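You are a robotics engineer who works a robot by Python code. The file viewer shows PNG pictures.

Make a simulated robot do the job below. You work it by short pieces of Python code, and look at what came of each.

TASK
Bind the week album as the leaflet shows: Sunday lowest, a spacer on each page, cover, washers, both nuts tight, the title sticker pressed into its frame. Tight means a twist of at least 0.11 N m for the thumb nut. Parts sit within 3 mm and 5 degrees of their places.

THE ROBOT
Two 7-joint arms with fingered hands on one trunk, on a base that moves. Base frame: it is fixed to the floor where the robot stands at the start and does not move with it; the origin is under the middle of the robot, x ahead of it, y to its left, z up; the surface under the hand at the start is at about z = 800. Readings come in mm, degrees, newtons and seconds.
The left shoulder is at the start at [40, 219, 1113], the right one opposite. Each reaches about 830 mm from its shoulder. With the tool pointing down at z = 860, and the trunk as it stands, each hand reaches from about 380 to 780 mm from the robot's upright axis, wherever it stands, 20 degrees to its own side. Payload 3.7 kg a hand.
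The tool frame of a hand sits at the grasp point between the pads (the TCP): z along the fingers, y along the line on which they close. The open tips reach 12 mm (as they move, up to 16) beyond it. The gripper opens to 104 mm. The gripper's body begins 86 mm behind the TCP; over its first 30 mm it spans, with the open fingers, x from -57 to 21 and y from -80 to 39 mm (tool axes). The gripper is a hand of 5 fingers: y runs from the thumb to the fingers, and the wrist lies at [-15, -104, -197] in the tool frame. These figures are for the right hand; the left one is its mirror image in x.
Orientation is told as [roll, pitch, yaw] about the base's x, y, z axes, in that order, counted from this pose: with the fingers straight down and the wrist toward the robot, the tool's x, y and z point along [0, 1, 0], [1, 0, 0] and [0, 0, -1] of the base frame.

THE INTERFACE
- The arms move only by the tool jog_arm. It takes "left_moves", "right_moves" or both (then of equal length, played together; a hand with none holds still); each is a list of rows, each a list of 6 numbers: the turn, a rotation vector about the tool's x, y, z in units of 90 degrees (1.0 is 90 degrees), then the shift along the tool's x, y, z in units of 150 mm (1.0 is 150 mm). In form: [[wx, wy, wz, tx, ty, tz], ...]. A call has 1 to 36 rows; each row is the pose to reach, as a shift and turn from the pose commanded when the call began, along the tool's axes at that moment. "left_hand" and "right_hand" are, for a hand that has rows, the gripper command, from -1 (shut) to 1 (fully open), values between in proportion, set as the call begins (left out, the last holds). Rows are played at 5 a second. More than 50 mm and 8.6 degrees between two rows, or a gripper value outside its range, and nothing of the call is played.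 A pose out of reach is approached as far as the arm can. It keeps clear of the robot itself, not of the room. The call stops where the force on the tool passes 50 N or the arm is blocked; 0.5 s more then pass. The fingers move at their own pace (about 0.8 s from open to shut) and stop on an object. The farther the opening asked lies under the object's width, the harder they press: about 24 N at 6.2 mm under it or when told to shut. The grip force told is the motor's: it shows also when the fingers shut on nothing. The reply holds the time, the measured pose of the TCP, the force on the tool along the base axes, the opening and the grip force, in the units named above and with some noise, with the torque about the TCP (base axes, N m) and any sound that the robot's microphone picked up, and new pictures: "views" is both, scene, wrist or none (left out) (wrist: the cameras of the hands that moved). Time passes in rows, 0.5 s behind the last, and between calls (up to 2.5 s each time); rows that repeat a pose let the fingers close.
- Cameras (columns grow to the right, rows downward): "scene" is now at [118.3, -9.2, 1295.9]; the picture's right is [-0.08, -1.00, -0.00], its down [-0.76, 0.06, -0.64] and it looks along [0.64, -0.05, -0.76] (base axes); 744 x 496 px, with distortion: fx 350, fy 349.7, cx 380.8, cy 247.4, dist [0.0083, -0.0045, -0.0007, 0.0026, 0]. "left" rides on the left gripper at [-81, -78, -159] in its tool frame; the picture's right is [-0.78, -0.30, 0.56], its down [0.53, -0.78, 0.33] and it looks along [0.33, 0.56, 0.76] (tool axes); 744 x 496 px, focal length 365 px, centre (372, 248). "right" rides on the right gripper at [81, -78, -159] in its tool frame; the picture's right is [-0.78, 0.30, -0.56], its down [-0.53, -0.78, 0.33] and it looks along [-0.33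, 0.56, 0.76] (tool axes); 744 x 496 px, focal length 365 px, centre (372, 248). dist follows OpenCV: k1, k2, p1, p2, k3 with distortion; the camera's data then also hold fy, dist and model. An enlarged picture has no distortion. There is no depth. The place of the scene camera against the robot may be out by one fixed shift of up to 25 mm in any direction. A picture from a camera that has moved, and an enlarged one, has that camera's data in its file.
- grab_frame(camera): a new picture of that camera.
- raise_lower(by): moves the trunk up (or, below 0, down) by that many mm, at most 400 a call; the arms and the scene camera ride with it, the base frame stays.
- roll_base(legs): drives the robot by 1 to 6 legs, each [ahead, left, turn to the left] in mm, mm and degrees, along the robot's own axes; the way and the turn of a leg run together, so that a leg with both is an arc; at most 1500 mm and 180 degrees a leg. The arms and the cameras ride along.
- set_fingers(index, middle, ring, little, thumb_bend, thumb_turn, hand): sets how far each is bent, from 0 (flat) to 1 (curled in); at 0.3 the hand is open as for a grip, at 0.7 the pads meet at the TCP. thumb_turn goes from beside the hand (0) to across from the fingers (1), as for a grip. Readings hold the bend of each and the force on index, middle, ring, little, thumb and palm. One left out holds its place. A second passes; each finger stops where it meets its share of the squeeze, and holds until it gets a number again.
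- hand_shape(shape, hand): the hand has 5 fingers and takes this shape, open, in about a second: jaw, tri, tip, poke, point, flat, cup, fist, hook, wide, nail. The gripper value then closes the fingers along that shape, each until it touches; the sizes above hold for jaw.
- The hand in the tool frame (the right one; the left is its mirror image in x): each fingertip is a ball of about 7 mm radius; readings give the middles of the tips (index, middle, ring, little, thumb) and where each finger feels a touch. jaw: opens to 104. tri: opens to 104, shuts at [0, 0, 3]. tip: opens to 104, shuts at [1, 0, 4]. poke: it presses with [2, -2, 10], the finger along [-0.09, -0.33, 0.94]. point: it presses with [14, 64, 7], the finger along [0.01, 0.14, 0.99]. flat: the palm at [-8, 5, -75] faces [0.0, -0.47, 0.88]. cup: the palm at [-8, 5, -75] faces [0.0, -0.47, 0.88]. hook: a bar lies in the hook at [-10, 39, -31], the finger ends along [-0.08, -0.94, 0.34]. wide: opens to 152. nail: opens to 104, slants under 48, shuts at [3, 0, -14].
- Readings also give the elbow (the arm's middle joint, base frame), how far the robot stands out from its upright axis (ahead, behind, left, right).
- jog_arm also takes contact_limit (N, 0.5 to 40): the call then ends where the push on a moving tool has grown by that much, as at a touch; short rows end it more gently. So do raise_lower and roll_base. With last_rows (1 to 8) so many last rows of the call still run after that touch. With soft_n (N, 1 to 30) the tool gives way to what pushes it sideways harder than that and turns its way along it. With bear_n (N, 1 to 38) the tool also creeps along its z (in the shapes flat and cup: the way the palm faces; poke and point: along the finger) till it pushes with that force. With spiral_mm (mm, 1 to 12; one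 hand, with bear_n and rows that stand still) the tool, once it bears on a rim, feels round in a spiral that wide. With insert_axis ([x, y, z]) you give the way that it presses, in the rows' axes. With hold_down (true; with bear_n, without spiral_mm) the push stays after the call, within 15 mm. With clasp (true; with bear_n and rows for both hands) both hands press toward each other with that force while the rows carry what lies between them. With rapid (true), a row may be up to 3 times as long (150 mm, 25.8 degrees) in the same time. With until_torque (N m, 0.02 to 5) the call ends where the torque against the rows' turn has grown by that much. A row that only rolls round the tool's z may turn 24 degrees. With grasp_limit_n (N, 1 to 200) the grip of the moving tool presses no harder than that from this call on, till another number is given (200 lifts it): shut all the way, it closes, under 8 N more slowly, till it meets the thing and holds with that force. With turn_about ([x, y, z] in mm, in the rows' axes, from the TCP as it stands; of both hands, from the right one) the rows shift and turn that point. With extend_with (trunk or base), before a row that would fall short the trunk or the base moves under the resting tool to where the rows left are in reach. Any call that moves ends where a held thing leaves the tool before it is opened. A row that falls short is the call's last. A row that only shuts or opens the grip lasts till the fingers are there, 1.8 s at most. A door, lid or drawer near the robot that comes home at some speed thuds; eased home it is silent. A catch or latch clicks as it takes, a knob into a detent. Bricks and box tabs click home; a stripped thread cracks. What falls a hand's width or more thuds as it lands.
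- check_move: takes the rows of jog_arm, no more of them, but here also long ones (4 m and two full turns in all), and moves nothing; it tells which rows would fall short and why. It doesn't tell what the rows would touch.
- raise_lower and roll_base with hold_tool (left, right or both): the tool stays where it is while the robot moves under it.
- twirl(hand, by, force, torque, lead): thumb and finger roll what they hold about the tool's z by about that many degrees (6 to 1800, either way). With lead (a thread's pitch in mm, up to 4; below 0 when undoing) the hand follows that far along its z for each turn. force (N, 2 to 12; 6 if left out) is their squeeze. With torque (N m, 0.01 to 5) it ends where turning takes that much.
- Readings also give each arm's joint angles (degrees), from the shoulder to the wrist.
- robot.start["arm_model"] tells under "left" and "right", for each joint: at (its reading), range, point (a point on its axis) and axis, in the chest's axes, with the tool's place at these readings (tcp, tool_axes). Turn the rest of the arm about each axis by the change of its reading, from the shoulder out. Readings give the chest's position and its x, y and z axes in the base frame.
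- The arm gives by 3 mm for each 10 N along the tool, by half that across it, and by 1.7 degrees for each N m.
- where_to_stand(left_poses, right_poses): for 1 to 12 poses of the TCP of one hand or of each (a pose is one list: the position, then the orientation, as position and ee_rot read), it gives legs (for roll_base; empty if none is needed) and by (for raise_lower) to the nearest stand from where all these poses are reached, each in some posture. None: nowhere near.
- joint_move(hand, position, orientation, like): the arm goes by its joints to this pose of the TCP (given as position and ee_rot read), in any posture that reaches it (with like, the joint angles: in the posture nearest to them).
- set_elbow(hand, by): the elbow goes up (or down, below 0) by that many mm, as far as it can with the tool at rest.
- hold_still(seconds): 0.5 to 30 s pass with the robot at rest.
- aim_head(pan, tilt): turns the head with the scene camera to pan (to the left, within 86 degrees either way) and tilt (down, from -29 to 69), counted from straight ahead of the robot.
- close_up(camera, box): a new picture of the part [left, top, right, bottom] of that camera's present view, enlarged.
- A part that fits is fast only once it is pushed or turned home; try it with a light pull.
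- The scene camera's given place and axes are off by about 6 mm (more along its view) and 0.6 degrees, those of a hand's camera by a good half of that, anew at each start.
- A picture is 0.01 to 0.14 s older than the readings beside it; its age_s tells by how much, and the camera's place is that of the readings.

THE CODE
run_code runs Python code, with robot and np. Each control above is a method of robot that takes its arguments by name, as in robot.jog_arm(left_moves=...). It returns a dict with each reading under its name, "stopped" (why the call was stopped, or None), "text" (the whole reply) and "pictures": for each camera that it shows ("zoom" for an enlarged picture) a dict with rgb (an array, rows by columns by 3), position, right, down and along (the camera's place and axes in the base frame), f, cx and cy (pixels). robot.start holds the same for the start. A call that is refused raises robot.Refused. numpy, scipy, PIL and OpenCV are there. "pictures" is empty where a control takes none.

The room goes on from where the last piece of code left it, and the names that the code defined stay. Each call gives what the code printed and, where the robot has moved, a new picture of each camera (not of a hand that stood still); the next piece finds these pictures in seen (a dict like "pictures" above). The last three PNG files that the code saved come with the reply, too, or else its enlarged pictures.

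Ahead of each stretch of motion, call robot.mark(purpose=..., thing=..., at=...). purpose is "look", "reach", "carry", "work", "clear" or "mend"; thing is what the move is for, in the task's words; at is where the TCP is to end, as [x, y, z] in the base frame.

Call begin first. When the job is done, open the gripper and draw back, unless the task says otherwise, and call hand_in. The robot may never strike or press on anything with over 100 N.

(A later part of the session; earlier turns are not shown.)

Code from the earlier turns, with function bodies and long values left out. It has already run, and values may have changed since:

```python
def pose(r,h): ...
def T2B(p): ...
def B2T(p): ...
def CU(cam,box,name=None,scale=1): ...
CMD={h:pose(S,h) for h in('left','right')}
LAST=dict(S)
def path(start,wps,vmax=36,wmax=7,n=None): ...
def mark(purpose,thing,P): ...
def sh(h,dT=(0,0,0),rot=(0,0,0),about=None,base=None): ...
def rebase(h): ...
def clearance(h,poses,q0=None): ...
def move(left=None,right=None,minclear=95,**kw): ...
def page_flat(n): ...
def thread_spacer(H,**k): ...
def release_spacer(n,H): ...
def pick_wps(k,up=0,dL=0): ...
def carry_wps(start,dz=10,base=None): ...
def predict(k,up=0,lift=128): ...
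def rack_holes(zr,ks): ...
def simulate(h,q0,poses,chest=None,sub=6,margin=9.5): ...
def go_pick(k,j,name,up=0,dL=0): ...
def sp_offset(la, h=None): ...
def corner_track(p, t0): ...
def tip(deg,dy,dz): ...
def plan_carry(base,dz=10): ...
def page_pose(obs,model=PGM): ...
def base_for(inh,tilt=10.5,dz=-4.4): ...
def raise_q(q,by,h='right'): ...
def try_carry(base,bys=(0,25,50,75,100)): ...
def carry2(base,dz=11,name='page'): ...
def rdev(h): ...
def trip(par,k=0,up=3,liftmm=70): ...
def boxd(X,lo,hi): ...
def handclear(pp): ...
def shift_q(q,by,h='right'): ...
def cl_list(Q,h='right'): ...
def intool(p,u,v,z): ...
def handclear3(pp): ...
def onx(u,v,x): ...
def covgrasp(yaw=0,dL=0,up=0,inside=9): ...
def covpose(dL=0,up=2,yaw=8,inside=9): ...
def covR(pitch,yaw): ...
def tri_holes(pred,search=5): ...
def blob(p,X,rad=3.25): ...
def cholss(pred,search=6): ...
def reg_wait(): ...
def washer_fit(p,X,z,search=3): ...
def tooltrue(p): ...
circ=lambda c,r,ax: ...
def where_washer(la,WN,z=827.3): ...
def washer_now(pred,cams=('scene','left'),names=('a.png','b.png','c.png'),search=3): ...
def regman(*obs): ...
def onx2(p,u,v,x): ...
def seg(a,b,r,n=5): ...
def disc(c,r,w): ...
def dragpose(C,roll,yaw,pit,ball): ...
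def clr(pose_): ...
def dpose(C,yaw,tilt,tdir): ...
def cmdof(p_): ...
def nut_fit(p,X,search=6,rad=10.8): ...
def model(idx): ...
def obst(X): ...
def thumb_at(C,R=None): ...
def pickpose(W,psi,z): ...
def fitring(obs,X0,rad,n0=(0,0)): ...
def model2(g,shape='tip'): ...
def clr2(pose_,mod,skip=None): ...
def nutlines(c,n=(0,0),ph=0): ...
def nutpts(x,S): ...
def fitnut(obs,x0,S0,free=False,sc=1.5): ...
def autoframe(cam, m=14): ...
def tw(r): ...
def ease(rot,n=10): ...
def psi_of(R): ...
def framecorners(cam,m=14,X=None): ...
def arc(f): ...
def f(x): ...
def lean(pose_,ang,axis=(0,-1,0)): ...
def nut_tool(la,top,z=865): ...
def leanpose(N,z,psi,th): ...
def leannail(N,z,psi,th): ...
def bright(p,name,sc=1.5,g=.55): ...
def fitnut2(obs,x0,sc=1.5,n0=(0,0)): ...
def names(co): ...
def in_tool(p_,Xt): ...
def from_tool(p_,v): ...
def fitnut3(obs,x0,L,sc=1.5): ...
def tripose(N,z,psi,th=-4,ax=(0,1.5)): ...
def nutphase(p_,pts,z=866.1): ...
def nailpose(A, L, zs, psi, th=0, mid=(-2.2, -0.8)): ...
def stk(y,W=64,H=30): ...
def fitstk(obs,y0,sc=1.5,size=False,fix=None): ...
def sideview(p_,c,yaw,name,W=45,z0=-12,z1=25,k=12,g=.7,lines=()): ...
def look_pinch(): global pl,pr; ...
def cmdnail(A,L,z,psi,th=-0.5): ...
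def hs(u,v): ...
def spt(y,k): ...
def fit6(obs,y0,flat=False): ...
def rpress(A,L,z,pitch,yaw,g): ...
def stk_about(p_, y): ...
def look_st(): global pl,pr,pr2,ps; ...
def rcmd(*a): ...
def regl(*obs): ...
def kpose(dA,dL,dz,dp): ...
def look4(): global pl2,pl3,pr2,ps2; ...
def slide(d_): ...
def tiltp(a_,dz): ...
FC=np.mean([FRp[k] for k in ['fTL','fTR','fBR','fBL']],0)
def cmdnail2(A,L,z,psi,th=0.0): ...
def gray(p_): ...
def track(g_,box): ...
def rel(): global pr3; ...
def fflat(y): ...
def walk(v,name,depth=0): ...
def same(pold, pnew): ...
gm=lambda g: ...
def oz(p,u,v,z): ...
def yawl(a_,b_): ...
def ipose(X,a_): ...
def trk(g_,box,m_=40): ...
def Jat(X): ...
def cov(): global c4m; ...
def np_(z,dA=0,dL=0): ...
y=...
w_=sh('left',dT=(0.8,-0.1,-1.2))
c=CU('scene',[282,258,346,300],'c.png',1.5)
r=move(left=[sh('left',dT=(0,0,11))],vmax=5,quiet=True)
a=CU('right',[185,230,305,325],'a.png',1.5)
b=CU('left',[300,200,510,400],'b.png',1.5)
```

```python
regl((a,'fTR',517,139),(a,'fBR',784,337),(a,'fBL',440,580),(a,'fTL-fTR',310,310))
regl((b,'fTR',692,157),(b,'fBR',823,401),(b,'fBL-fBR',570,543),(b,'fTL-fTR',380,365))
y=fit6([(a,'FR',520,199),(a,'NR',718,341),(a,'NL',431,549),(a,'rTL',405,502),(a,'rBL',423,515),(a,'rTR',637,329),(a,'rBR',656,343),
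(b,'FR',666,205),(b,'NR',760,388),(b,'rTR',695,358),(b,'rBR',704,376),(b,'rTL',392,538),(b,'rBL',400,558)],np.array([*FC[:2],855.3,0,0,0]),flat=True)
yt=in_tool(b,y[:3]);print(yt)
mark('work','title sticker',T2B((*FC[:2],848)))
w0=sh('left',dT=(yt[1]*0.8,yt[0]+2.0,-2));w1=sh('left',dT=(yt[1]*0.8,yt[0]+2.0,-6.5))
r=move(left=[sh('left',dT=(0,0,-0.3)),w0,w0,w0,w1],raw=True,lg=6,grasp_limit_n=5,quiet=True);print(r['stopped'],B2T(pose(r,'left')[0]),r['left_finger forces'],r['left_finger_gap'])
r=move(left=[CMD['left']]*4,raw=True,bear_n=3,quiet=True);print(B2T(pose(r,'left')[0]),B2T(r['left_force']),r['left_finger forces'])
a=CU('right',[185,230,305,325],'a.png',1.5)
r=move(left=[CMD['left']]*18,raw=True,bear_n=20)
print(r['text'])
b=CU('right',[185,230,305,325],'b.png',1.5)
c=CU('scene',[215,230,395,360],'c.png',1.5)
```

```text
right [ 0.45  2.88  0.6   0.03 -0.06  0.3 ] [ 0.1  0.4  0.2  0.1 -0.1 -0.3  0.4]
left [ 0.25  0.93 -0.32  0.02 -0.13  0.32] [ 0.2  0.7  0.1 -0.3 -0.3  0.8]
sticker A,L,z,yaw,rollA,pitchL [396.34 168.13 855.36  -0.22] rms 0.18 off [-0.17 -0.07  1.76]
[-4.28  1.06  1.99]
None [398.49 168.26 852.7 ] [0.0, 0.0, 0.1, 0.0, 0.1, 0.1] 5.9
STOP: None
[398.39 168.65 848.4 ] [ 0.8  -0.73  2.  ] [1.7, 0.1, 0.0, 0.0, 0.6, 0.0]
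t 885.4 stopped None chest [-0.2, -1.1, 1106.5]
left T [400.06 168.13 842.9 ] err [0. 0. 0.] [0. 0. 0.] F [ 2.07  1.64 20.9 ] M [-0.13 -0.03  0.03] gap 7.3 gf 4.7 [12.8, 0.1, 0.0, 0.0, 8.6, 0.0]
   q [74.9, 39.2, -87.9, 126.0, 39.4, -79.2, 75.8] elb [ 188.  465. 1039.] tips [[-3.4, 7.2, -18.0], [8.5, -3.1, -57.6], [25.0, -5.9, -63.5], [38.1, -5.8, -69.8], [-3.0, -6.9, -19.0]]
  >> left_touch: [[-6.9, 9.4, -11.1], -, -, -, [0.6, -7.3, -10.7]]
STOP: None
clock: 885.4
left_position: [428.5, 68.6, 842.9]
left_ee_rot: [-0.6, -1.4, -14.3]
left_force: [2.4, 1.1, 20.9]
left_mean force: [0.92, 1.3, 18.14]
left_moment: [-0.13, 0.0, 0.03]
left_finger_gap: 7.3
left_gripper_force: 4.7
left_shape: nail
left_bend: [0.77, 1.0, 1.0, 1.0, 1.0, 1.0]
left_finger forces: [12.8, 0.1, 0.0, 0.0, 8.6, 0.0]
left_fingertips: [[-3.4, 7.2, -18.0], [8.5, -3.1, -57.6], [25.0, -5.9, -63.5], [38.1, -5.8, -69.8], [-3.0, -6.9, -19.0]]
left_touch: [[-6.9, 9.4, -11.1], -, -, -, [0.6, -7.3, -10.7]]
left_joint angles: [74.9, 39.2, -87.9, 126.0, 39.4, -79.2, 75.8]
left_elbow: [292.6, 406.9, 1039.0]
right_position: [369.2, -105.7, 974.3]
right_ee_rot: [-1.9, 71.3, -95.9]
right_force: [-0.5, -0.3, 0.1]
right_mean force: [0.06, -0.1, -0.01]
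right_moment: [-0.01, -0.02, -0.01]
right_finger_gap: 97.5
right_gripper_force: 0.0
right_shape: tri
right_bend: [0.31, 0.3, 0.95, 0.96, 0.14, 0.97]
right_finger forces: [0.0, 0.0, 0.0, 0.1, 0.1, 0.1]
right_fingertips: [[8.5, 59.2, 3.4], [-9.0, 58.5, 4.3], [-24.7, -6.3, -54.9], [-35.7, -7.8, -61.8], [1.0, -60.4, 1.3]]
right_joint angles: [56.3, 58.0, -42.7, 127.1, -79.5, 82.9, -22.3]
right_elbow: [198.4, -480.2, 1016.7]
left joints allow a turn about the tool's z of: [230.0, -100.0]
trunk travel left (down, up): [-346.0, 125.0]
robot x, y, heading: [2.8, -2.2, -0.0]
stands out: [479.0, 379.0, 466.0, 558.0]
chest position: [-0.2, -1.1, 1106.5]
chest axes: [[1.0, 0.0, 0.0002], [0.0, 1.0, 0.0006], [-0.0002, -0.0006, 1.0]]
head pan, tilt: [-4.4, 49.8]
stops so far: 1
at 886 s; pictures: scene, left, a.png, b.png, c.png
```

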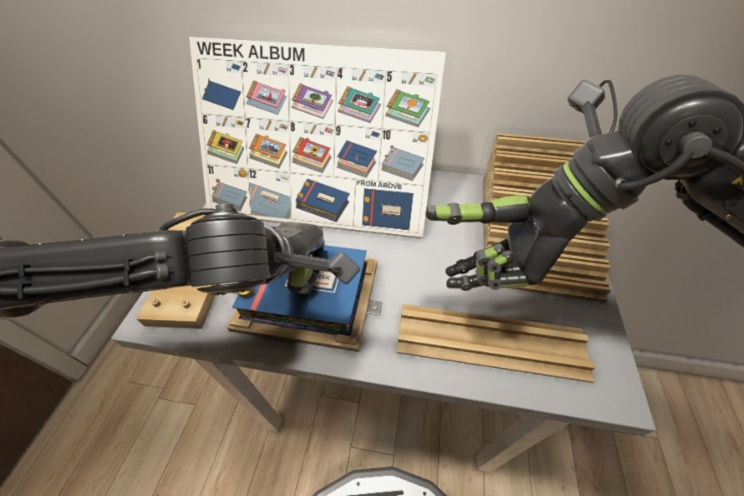

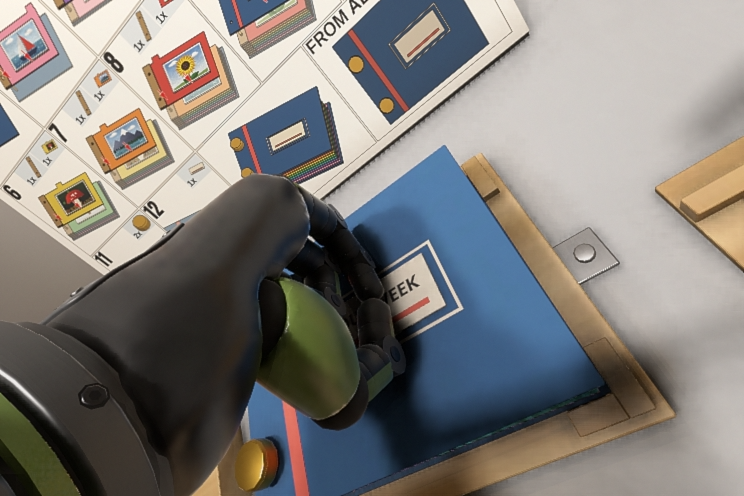

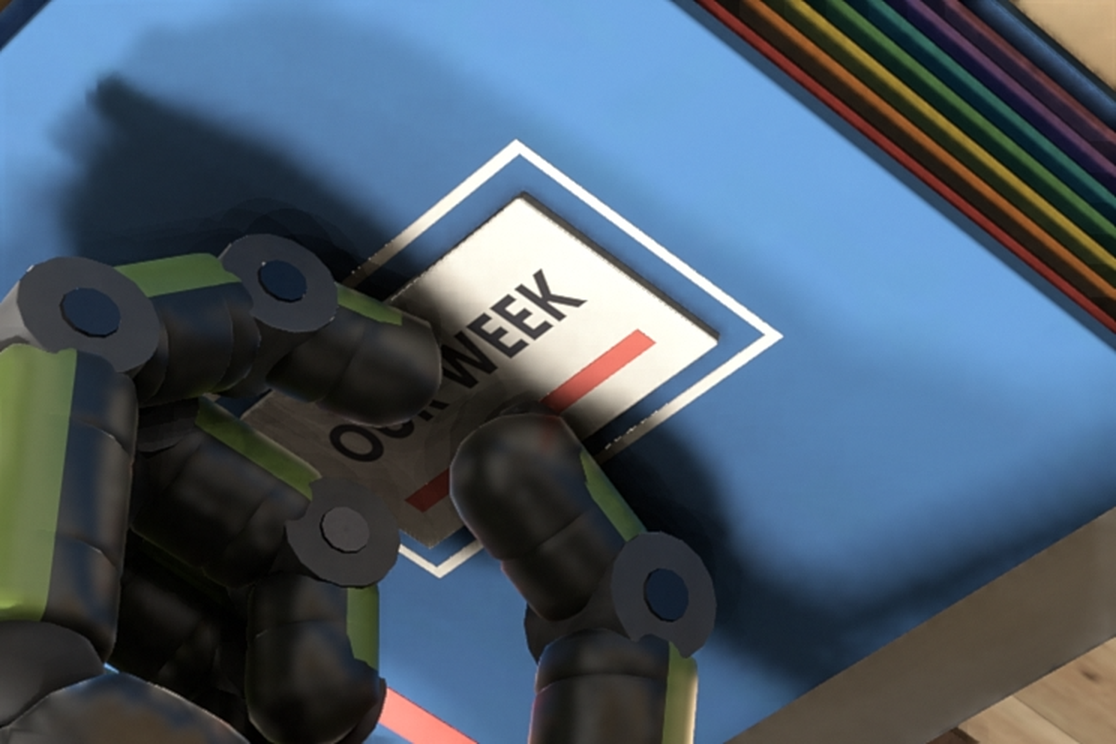

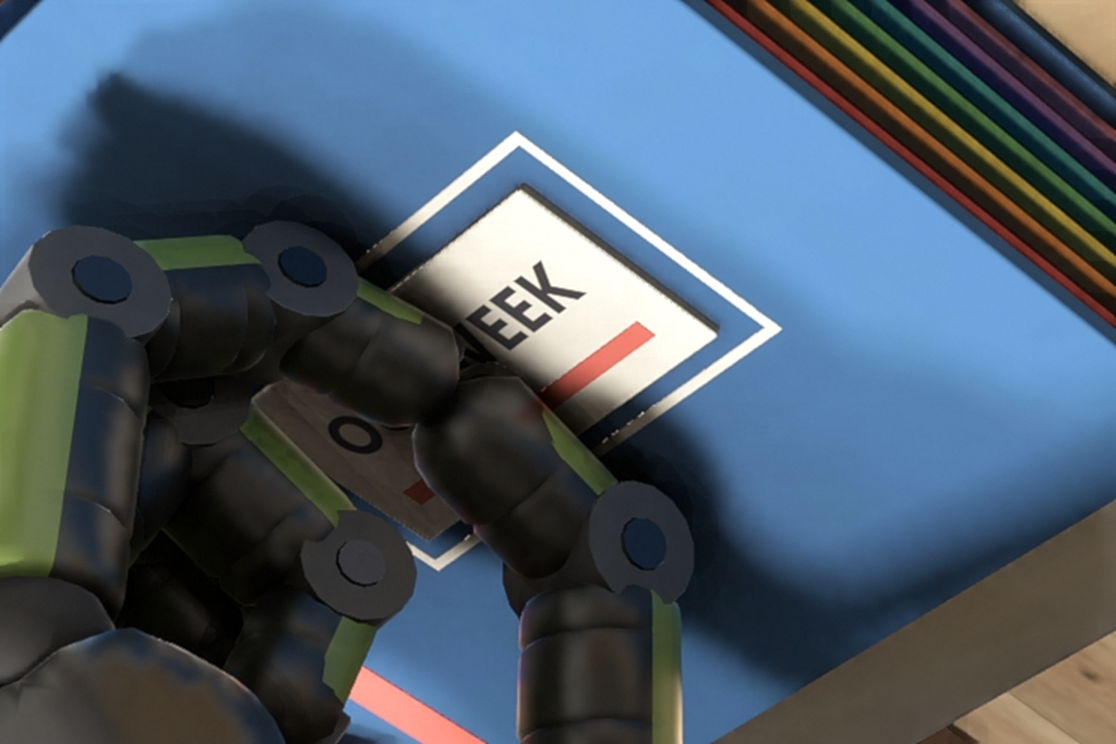

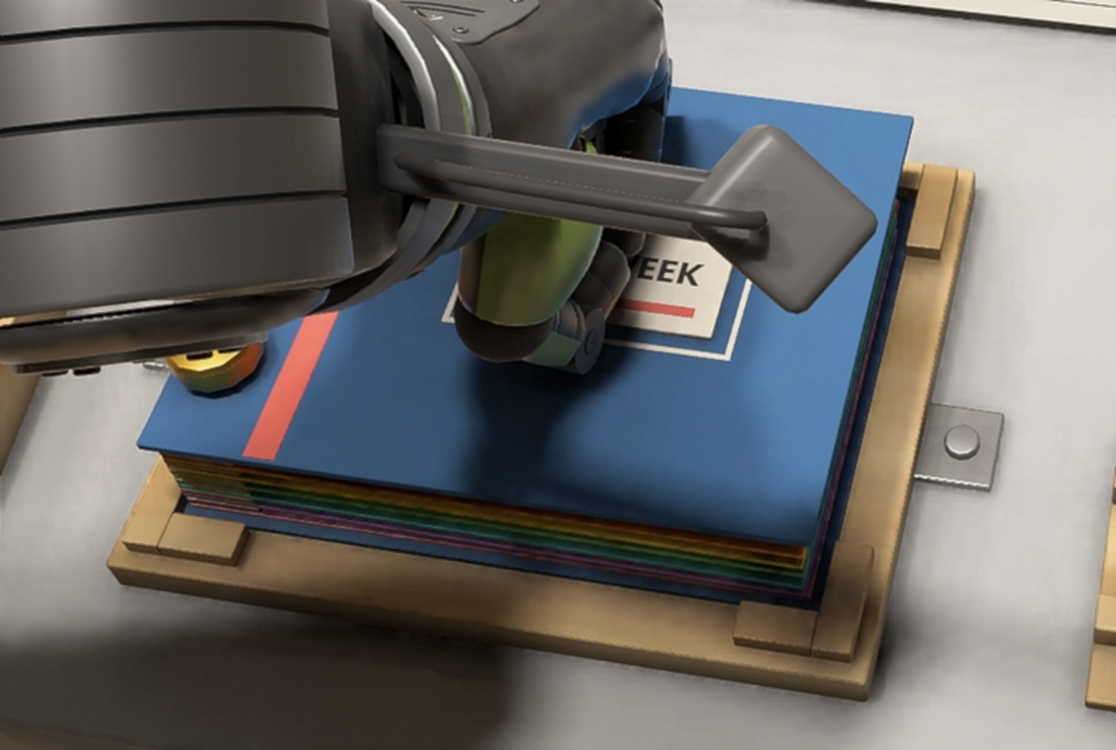

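```python
mark('clear','title sticker',pose(LAST,'left')[0]+[0,0,13])
r=move(left=[sh('left',dT=(0,0,18))],vmax=6,lg=8,quiet=True);print(r['stopped'],B2T(pose(r,'left')[0]),r['left_finger forces'],r['left_finger_gap'])
a=CU('right',[185,230,305,325],'a.png',1.5)
b=CU('left',[300,200,510,400],'b.png',1.5)
P,R=pose(r,'left');print([B2T(R[:,i]).round(3) for i in range(3)],[B2T(CMD['left'][1][:,i]).round(3) for i in range(3)],B2T(CMD['left'][0]))
```

```text
None [396.55 168.61 851.6 ] [0.1, 0.0, 0.0, 0.0, 0.0, 0.0] 10.6
[array([ 0.01,  1.  , -0.01]), array([ 1.  , -0.01,  0.01]), array([ 0.01, -0.01, -1.  ])] [array([ 0.  ,  1.  , -0.01]), array([ 1.  , -0.  ,  0.02]), array([ 0.02, -0.01, -1.  ])] [396.56 166.83 861.8 ]
at 888 s; pictures: scene, left, a.png, b.png
```

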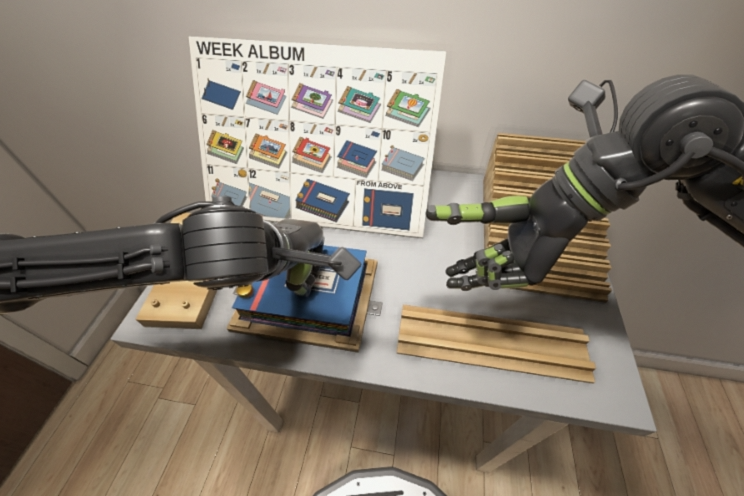

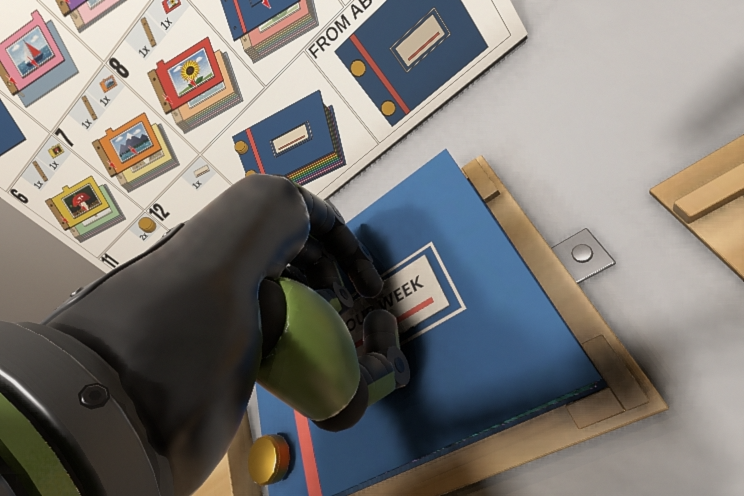

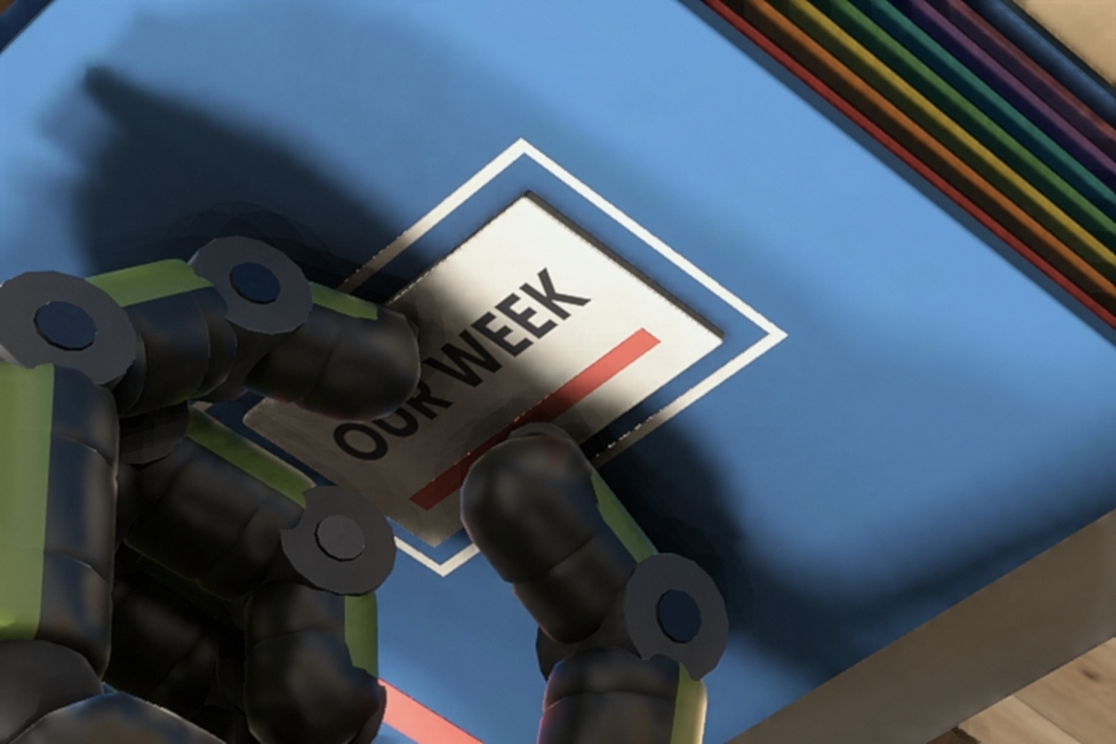

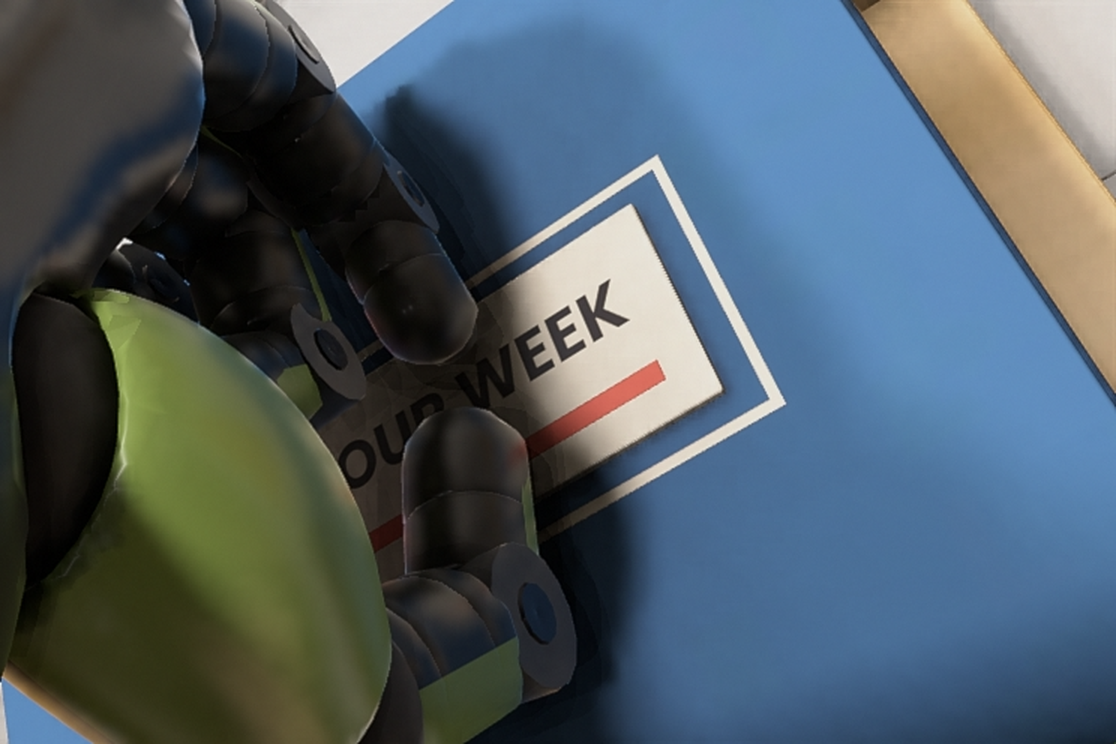

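```python
CMD['left']=pose(LAST,'left');rebase('left')
regl((b,'fTR',659,154),(b,'fBR',787,404),(b,'fBL-fBR',560,530),(b,'fTL-fTR',480,270))
yt=in_tool(b,[396.34,168.13,855.3]);print(yt)
mark('reach','title sticker',T2B((397,170,846)))
w0=sh('left',dT=(yt[1]-0.6,yt[0]+2.3,0.5))
r=move(left=[w0]*3+[sh('left',dT=(0,0,-3.5),base=w0)],raw=True,lg=34,quiet=True);print(B2T(pose(r,'left')[0]),r['left_finger forces'],r['left_finger_gap'])
a=CU('right',[185,230,305,325],'a.png',1.5)
b=CU('left',[300,200,510,400],'b.png',1.5)
```

```text
left [-0.14  1.28  0.56 -0.12  0.01 -0.12] [-0.1 -0.1 -0.1 -0.1 -0.1 -0.2]
[-1.73  0.76 -4.99]
[398.31 170.69 847.  ] [0.0, 0.1, 0.0, 0.1, 0.1, 0.1] 32.9
at 891 s; pictures: scene, left, a.png, b.png
```

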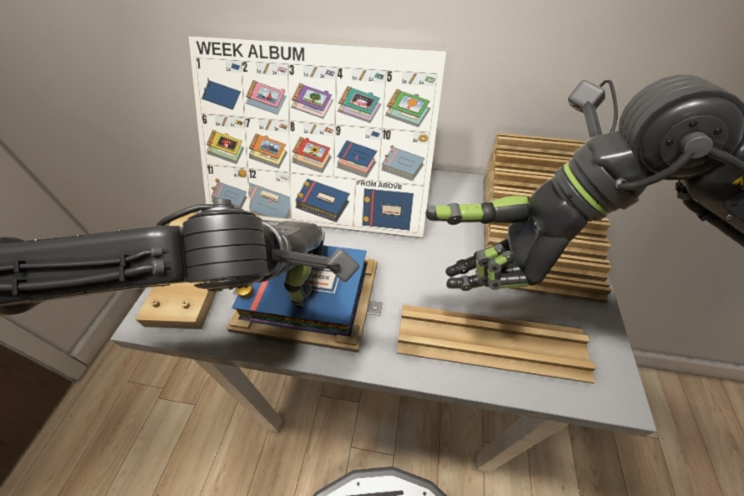

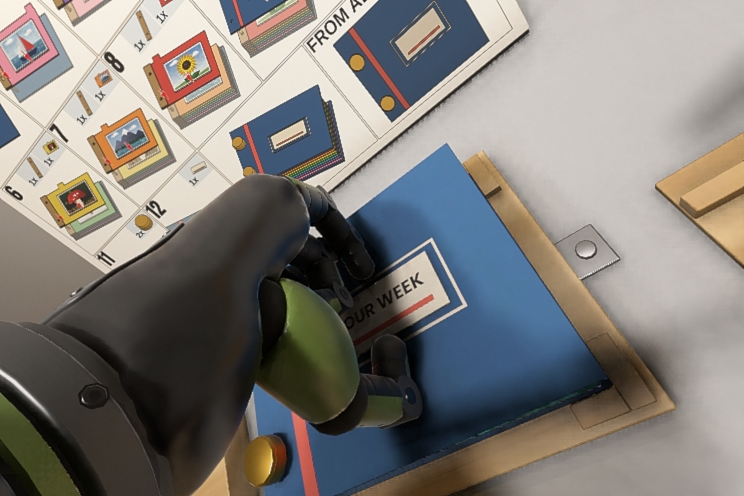

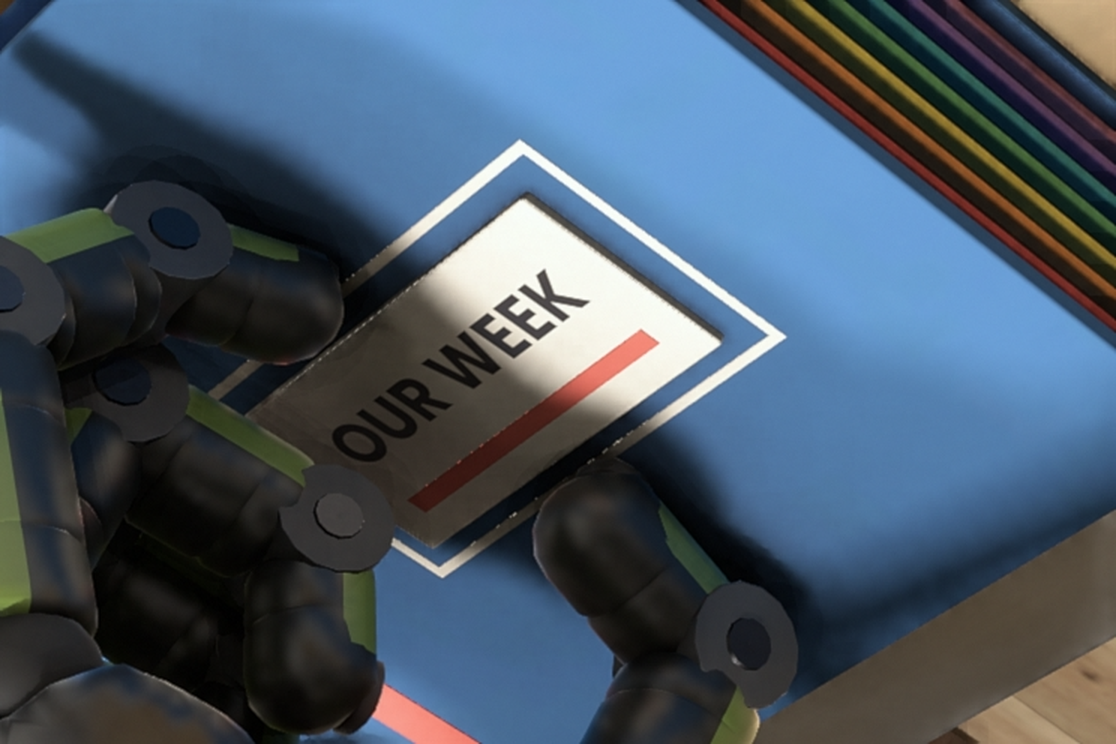

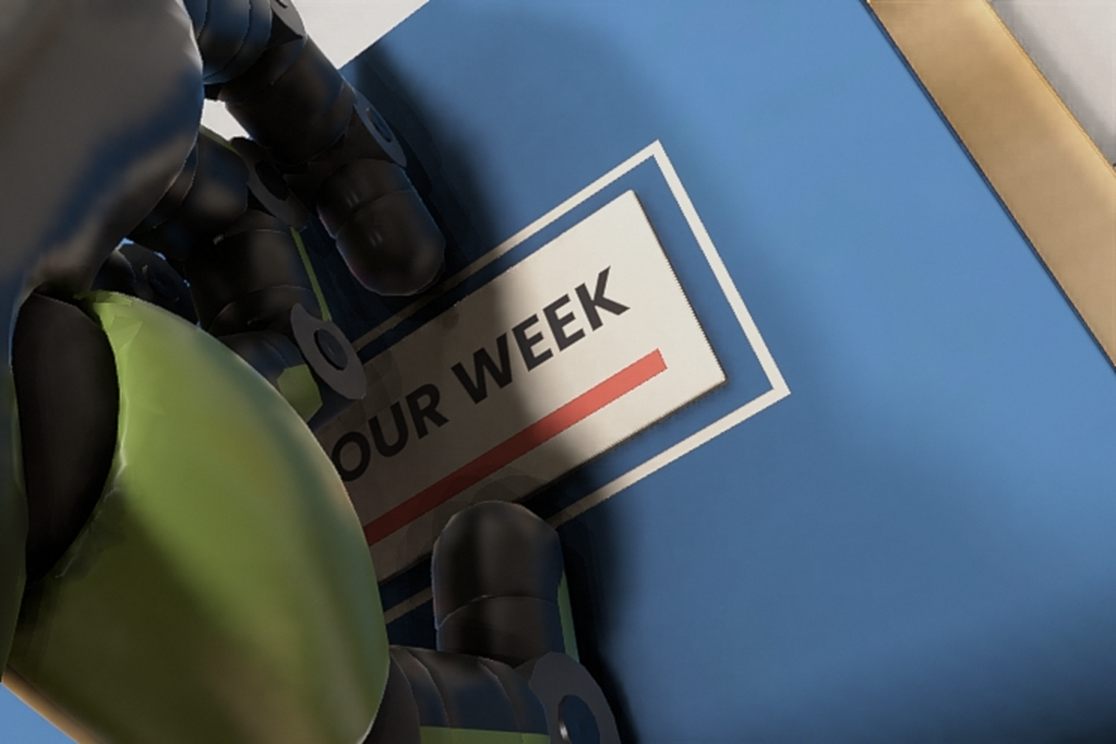

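```python
mark('work','title sticker',pose(LAST,'left')[0]+[0,0,2])
w0=sh('left',dT=(-0.5,0,-0.3))
r=move(left=[w0]*3,raw=True,bear_n=1.5,quiet=True);print(B2T(pose(r,'left')[0]),r['left_finger forces'],r['left_finger_gap'])
r=move(left=[CMD['left']]*7,raw=True,lg=23,bear_n=1.2,grasp_limit_n=1.5)
a0=CU('right',[185,230,305,325],'a.png',1.5)
b0_=CU('left',[300,200,510,400],'b.png',1.5)
c0=CU('scene',[282,258,372,345],'c.png',1.5)
```

```text
STOP: None
[398.2  169.02 846.2 ] [1.4, 0.0, 0.1, 0.0, 0.5, 0.0] 33.3
t 893.3 stopped None chest [1.9, -0.3, 1103.8]
left T [397.93 169.26 845.8 ] err [0. 0. 0.] [0. 0. 0.] F [ 0.34 -0.12  2.  ] M [-0.02 -0.   -0.01] gap 26.5 gf 1.3 [1.4, 0.1, 0.0, 0.1, 1.5, 0.1]
   q [75.2, 39.3, -87.4, 126.4, 40.8, -80.1, 75.2] elb [ 185.  464. 1043.] tips [[-3.0, 19.7, -14.5], [7.7, -2.9, -50.1], [24.8, -6.4, -58.0], [37.2, -8.2, -63.8], [-2.5, -20.8, -15.2]]
  >> left_touch: [[-0.7, 15.5, -8.2], -, -, -, [1.5, -14.8, -7.9]]
STOP: None
at 895 s; pictures: scene, left, a.png, b.png, c.png
```

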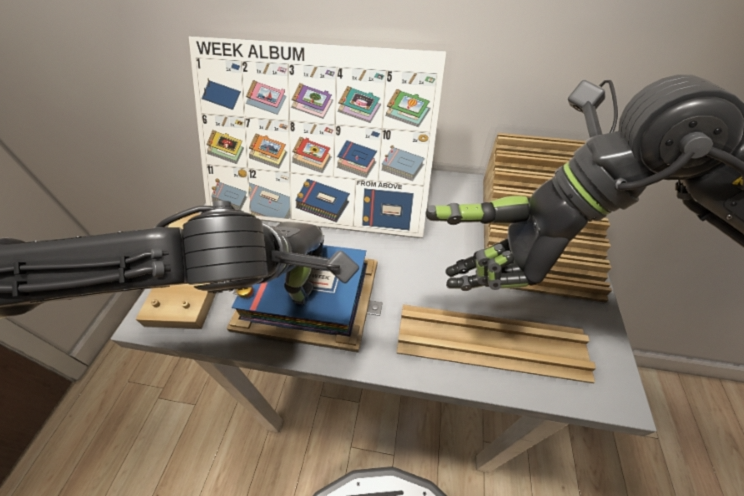

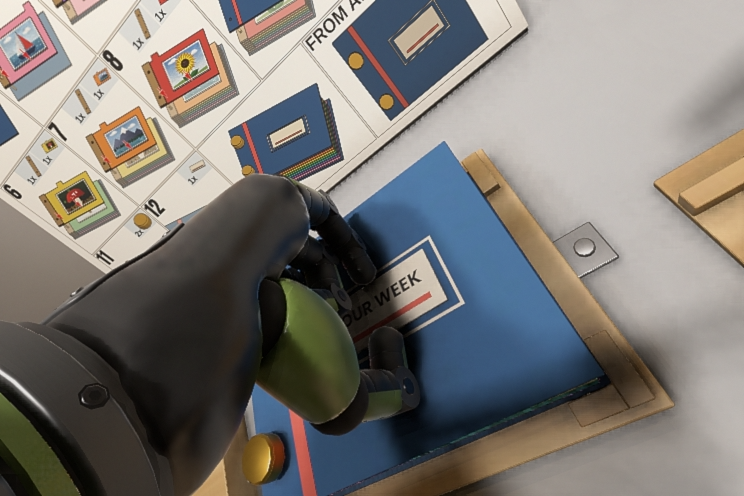

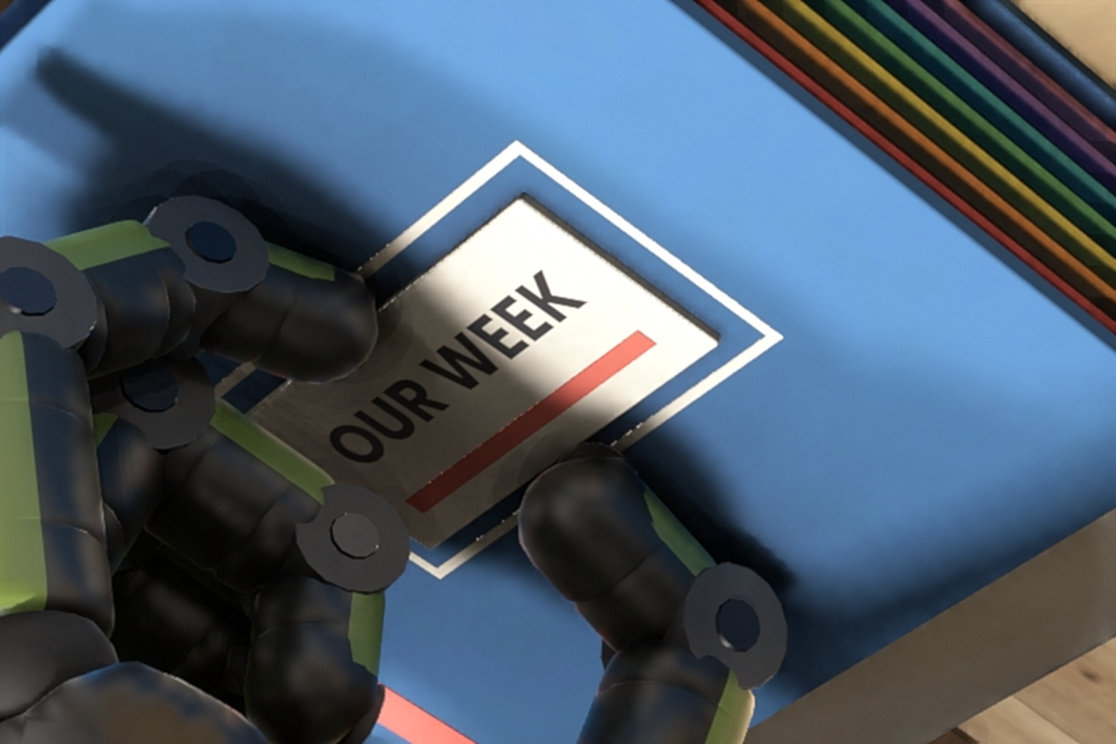

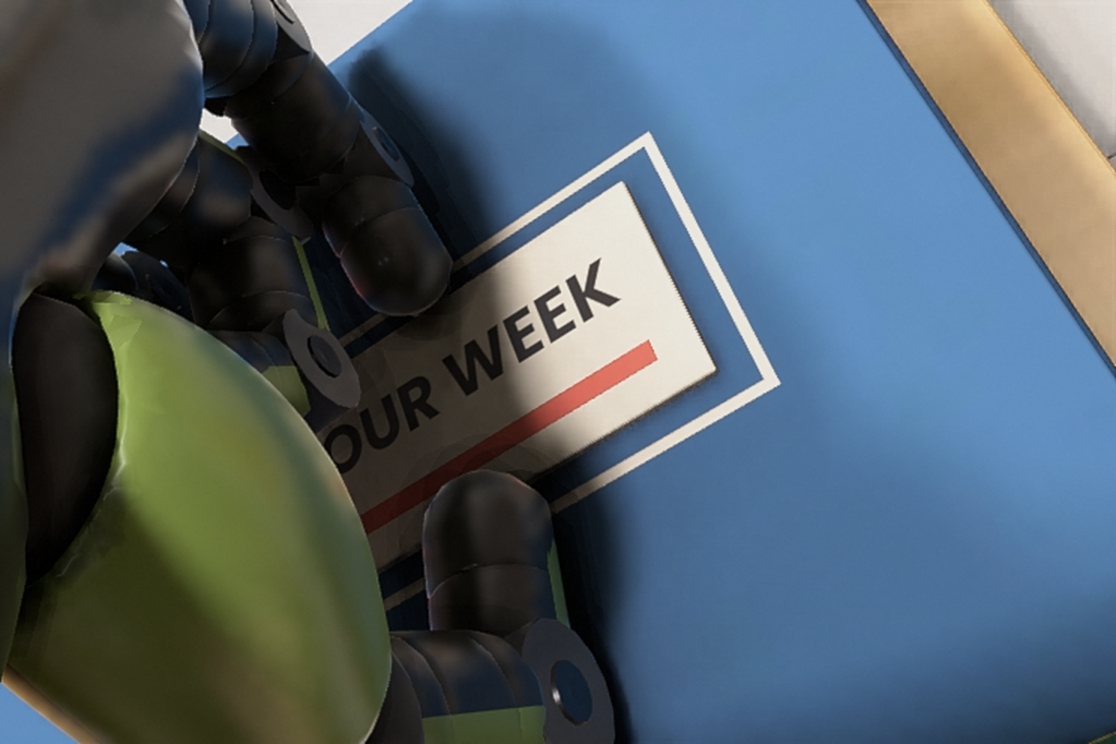

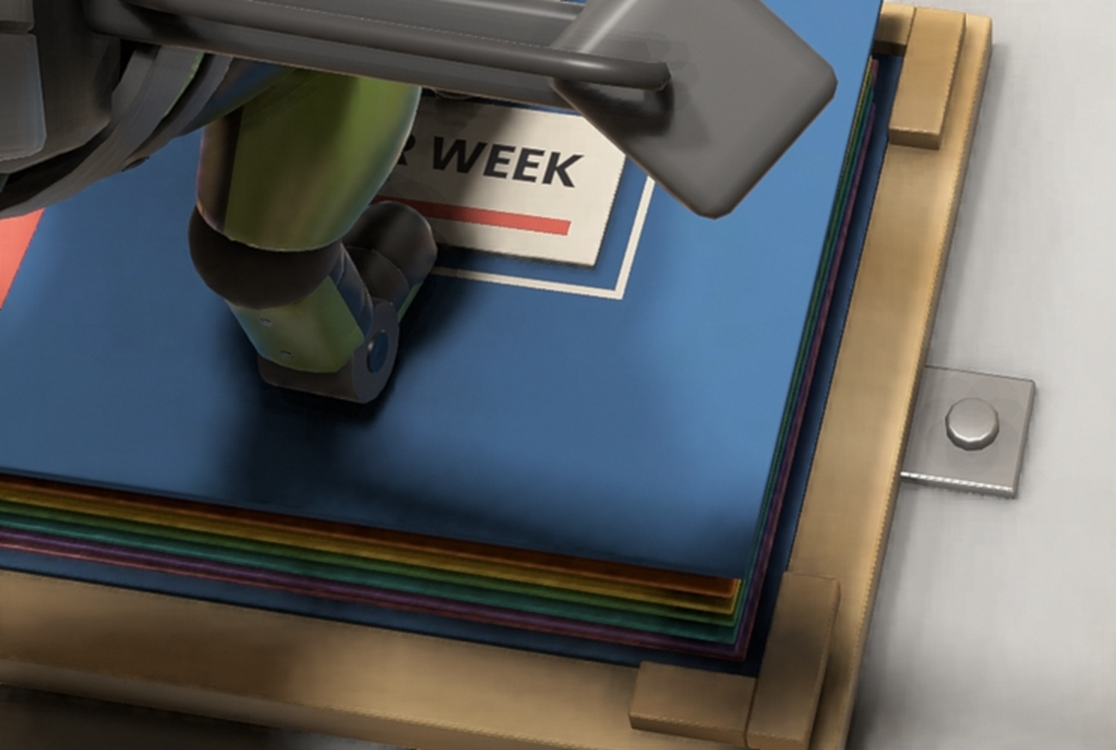

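```python
r=move(left=[sh('left',dT=(0,0,2.5))],vmax=0.7,hold=3)
print([l for l in r['text'].split('\n') if 'mean' in l])
a=CU('right',[185,230,305,325],'a.png',1.5)
b=CU('left',[300,200,510,400],'b.png',1.5)
c=CU('scene',[282,258,372,345],'c.png',1.5)
```

```text
t 898.4 stopped None chest [2.1, -0.3, 1103.8]
left T [397.5  169.77 847.6 ] err [ 3.07  1.81 -1.6 ] [-0.25 -0.22 -0.42] F [-0.14  1.   -0.2 ] M [-0.03 -0.01  0.01] gap 26.4 gf 1.2 [0.7, 0.0, 0.0, 0.0, 0.8, 0.0]
   q [75.4, 39.2, -87.1, 126.4, 41.2, -80.3, 75.1] elb [ 187.  461. 1040.] tips [[-3.0, 19.7, -14.5], [7.7, -2.9, -50.1], [24.8, -6.4, -58.0], [37.2, -8.2, -63.8], [-2.5, -20.8, -15.2]]
  >> left_touch: [[2.2, 15.6, -7.9], -, -, -, [0.9, -14.7, -8.0]]
['left_mean force: [-0.09, -0.12, -0.69]', 'right_mean force: [-0.03, 0.08, 0.12]']
at 900 s; pictures: scene, a.png, b.png, c.png
```

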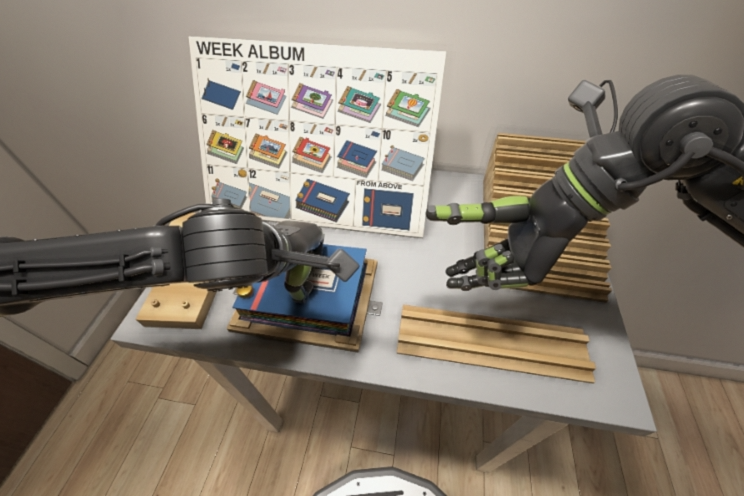

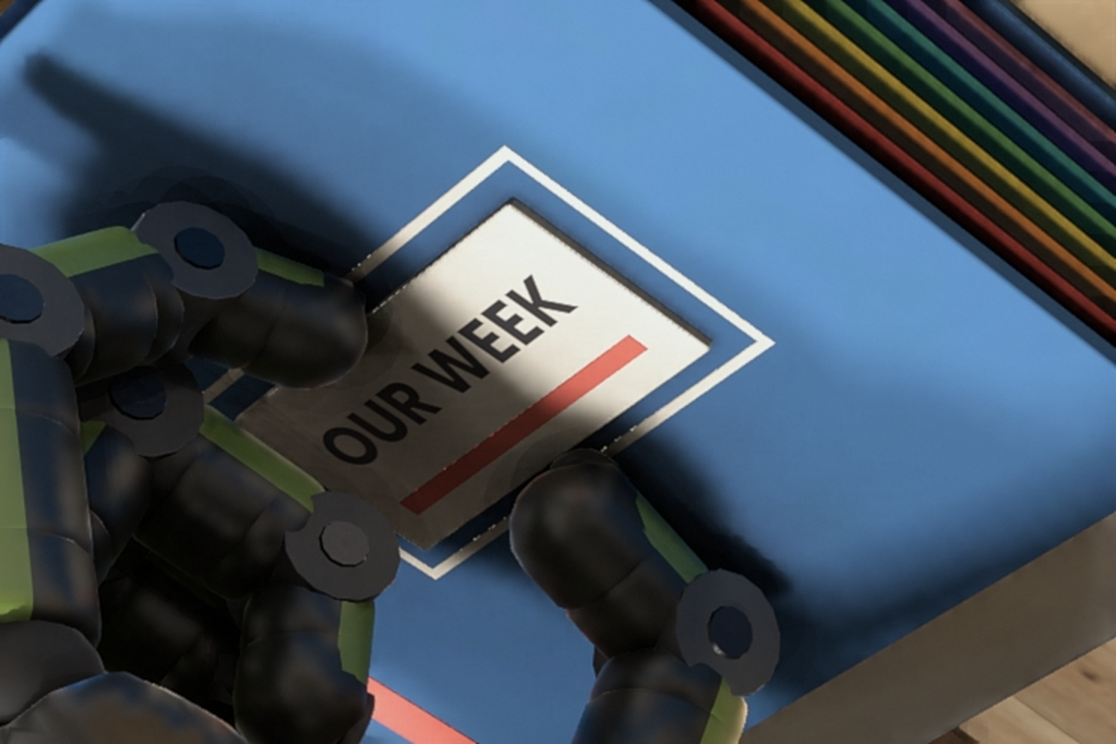

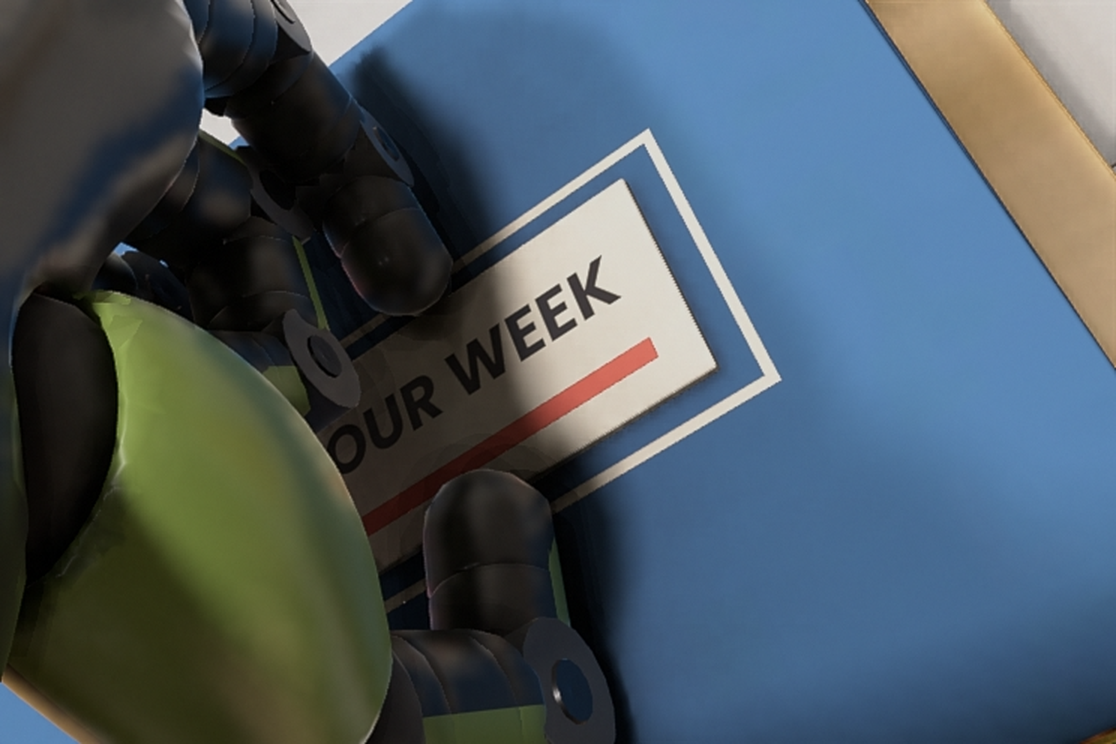

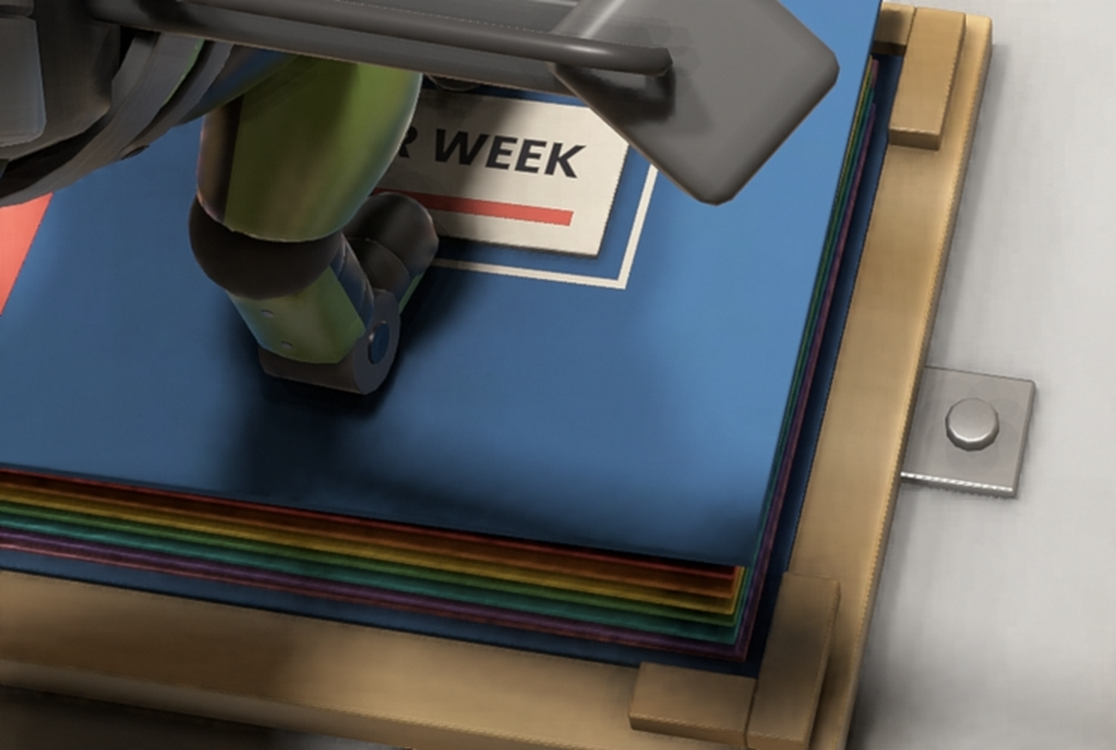

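```python
mark('clear','title sticker',pose(LAST,'left')[0]+[0,0,28])
r=move(left=[sh('left',dT=(0,0,-2.2))],vmax=0.8,quiet=True);print(B2T(pose(r,'left')[0]),r['left_finger forces'],B2T(r['left_force']))
r=move(left=[CMD['left']]*3,raw=True,lg=36,quiet=True);print(B2T(pose(r,'left')[0]),r['left_finger forces'],r['left_finger_gap'])
b0=CMD['left']
r=move(left=[sh('left',dT=(0,0,5),base=b0),sh('left',dT=(0,0,14),base=b0),sh('left',dT=(-2,5,32),base=b0)],vmax=10,quiet=True);print(r['stopped'],B2T(pose(r,'left')[0]),r['left_finger forces'])
w2=[sh('left',dT=(-4,60,80),base=b0),sh('left',dT=(-2,155,105),base=b0)]
print(clearance('left',path(CMD['left'],w2))[0])
mark('clear','title sticker',pose(LAST,'left')[0]+T2B((0,150,73)))
r=move(left=w2,lg=104,grasp_limit_n=200)
sS=CU('scene',[282,258,346,300],'a.png',1.5)
sR_=CU('right',[192,238,282,318],'b.png',1.5)
sW=CU('right',[140,170,360,370],'c.png',1.5)
```

```text
[397.45 169.14 845.5 ] [1.8, 0.1, 0.0, 0.0, 1.8, 0.1] [-1.   -1.38  1.6 ]
[397.81 169.34 845.3 ] [1.3, 0.1, 0.1, 0.1, 0.4, 0.0] 35.9
None [394.93 174.81 877.7 ] [0.1, 0.0, 0.1, 0.0, 0.0, 0.0]
273.36848800006277
t 906.2 stopped None chest [1.7, 0.1, 1109.4]
left T [393.16 326.5  950.1 ] err [ 0.72  3.54 -1.9 ] [-0.35 -0.12 -0.32] F [-0.32  0.03 -1.1 ] M [0.01 0.02 0.01] gap 97.6 gf 0.0 [0.0, 0.0, 0.0, 0.0, 0.0, 0.0]
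   q [84.3, 65.5, -75.5, 123.3, 67.2, -71.7, 45.7] elb [  65.  528. 1102.] tips [[0.2, 58.4, 1.6], [8.3, -3.1, -47.0], [24.8, -7.3, -55.8], [37.0, -7.6, -61.5], [-0.2, -59.8, 2.5]]
at 907 s; pictures: scene, left, a.png, b.png, c.png
```

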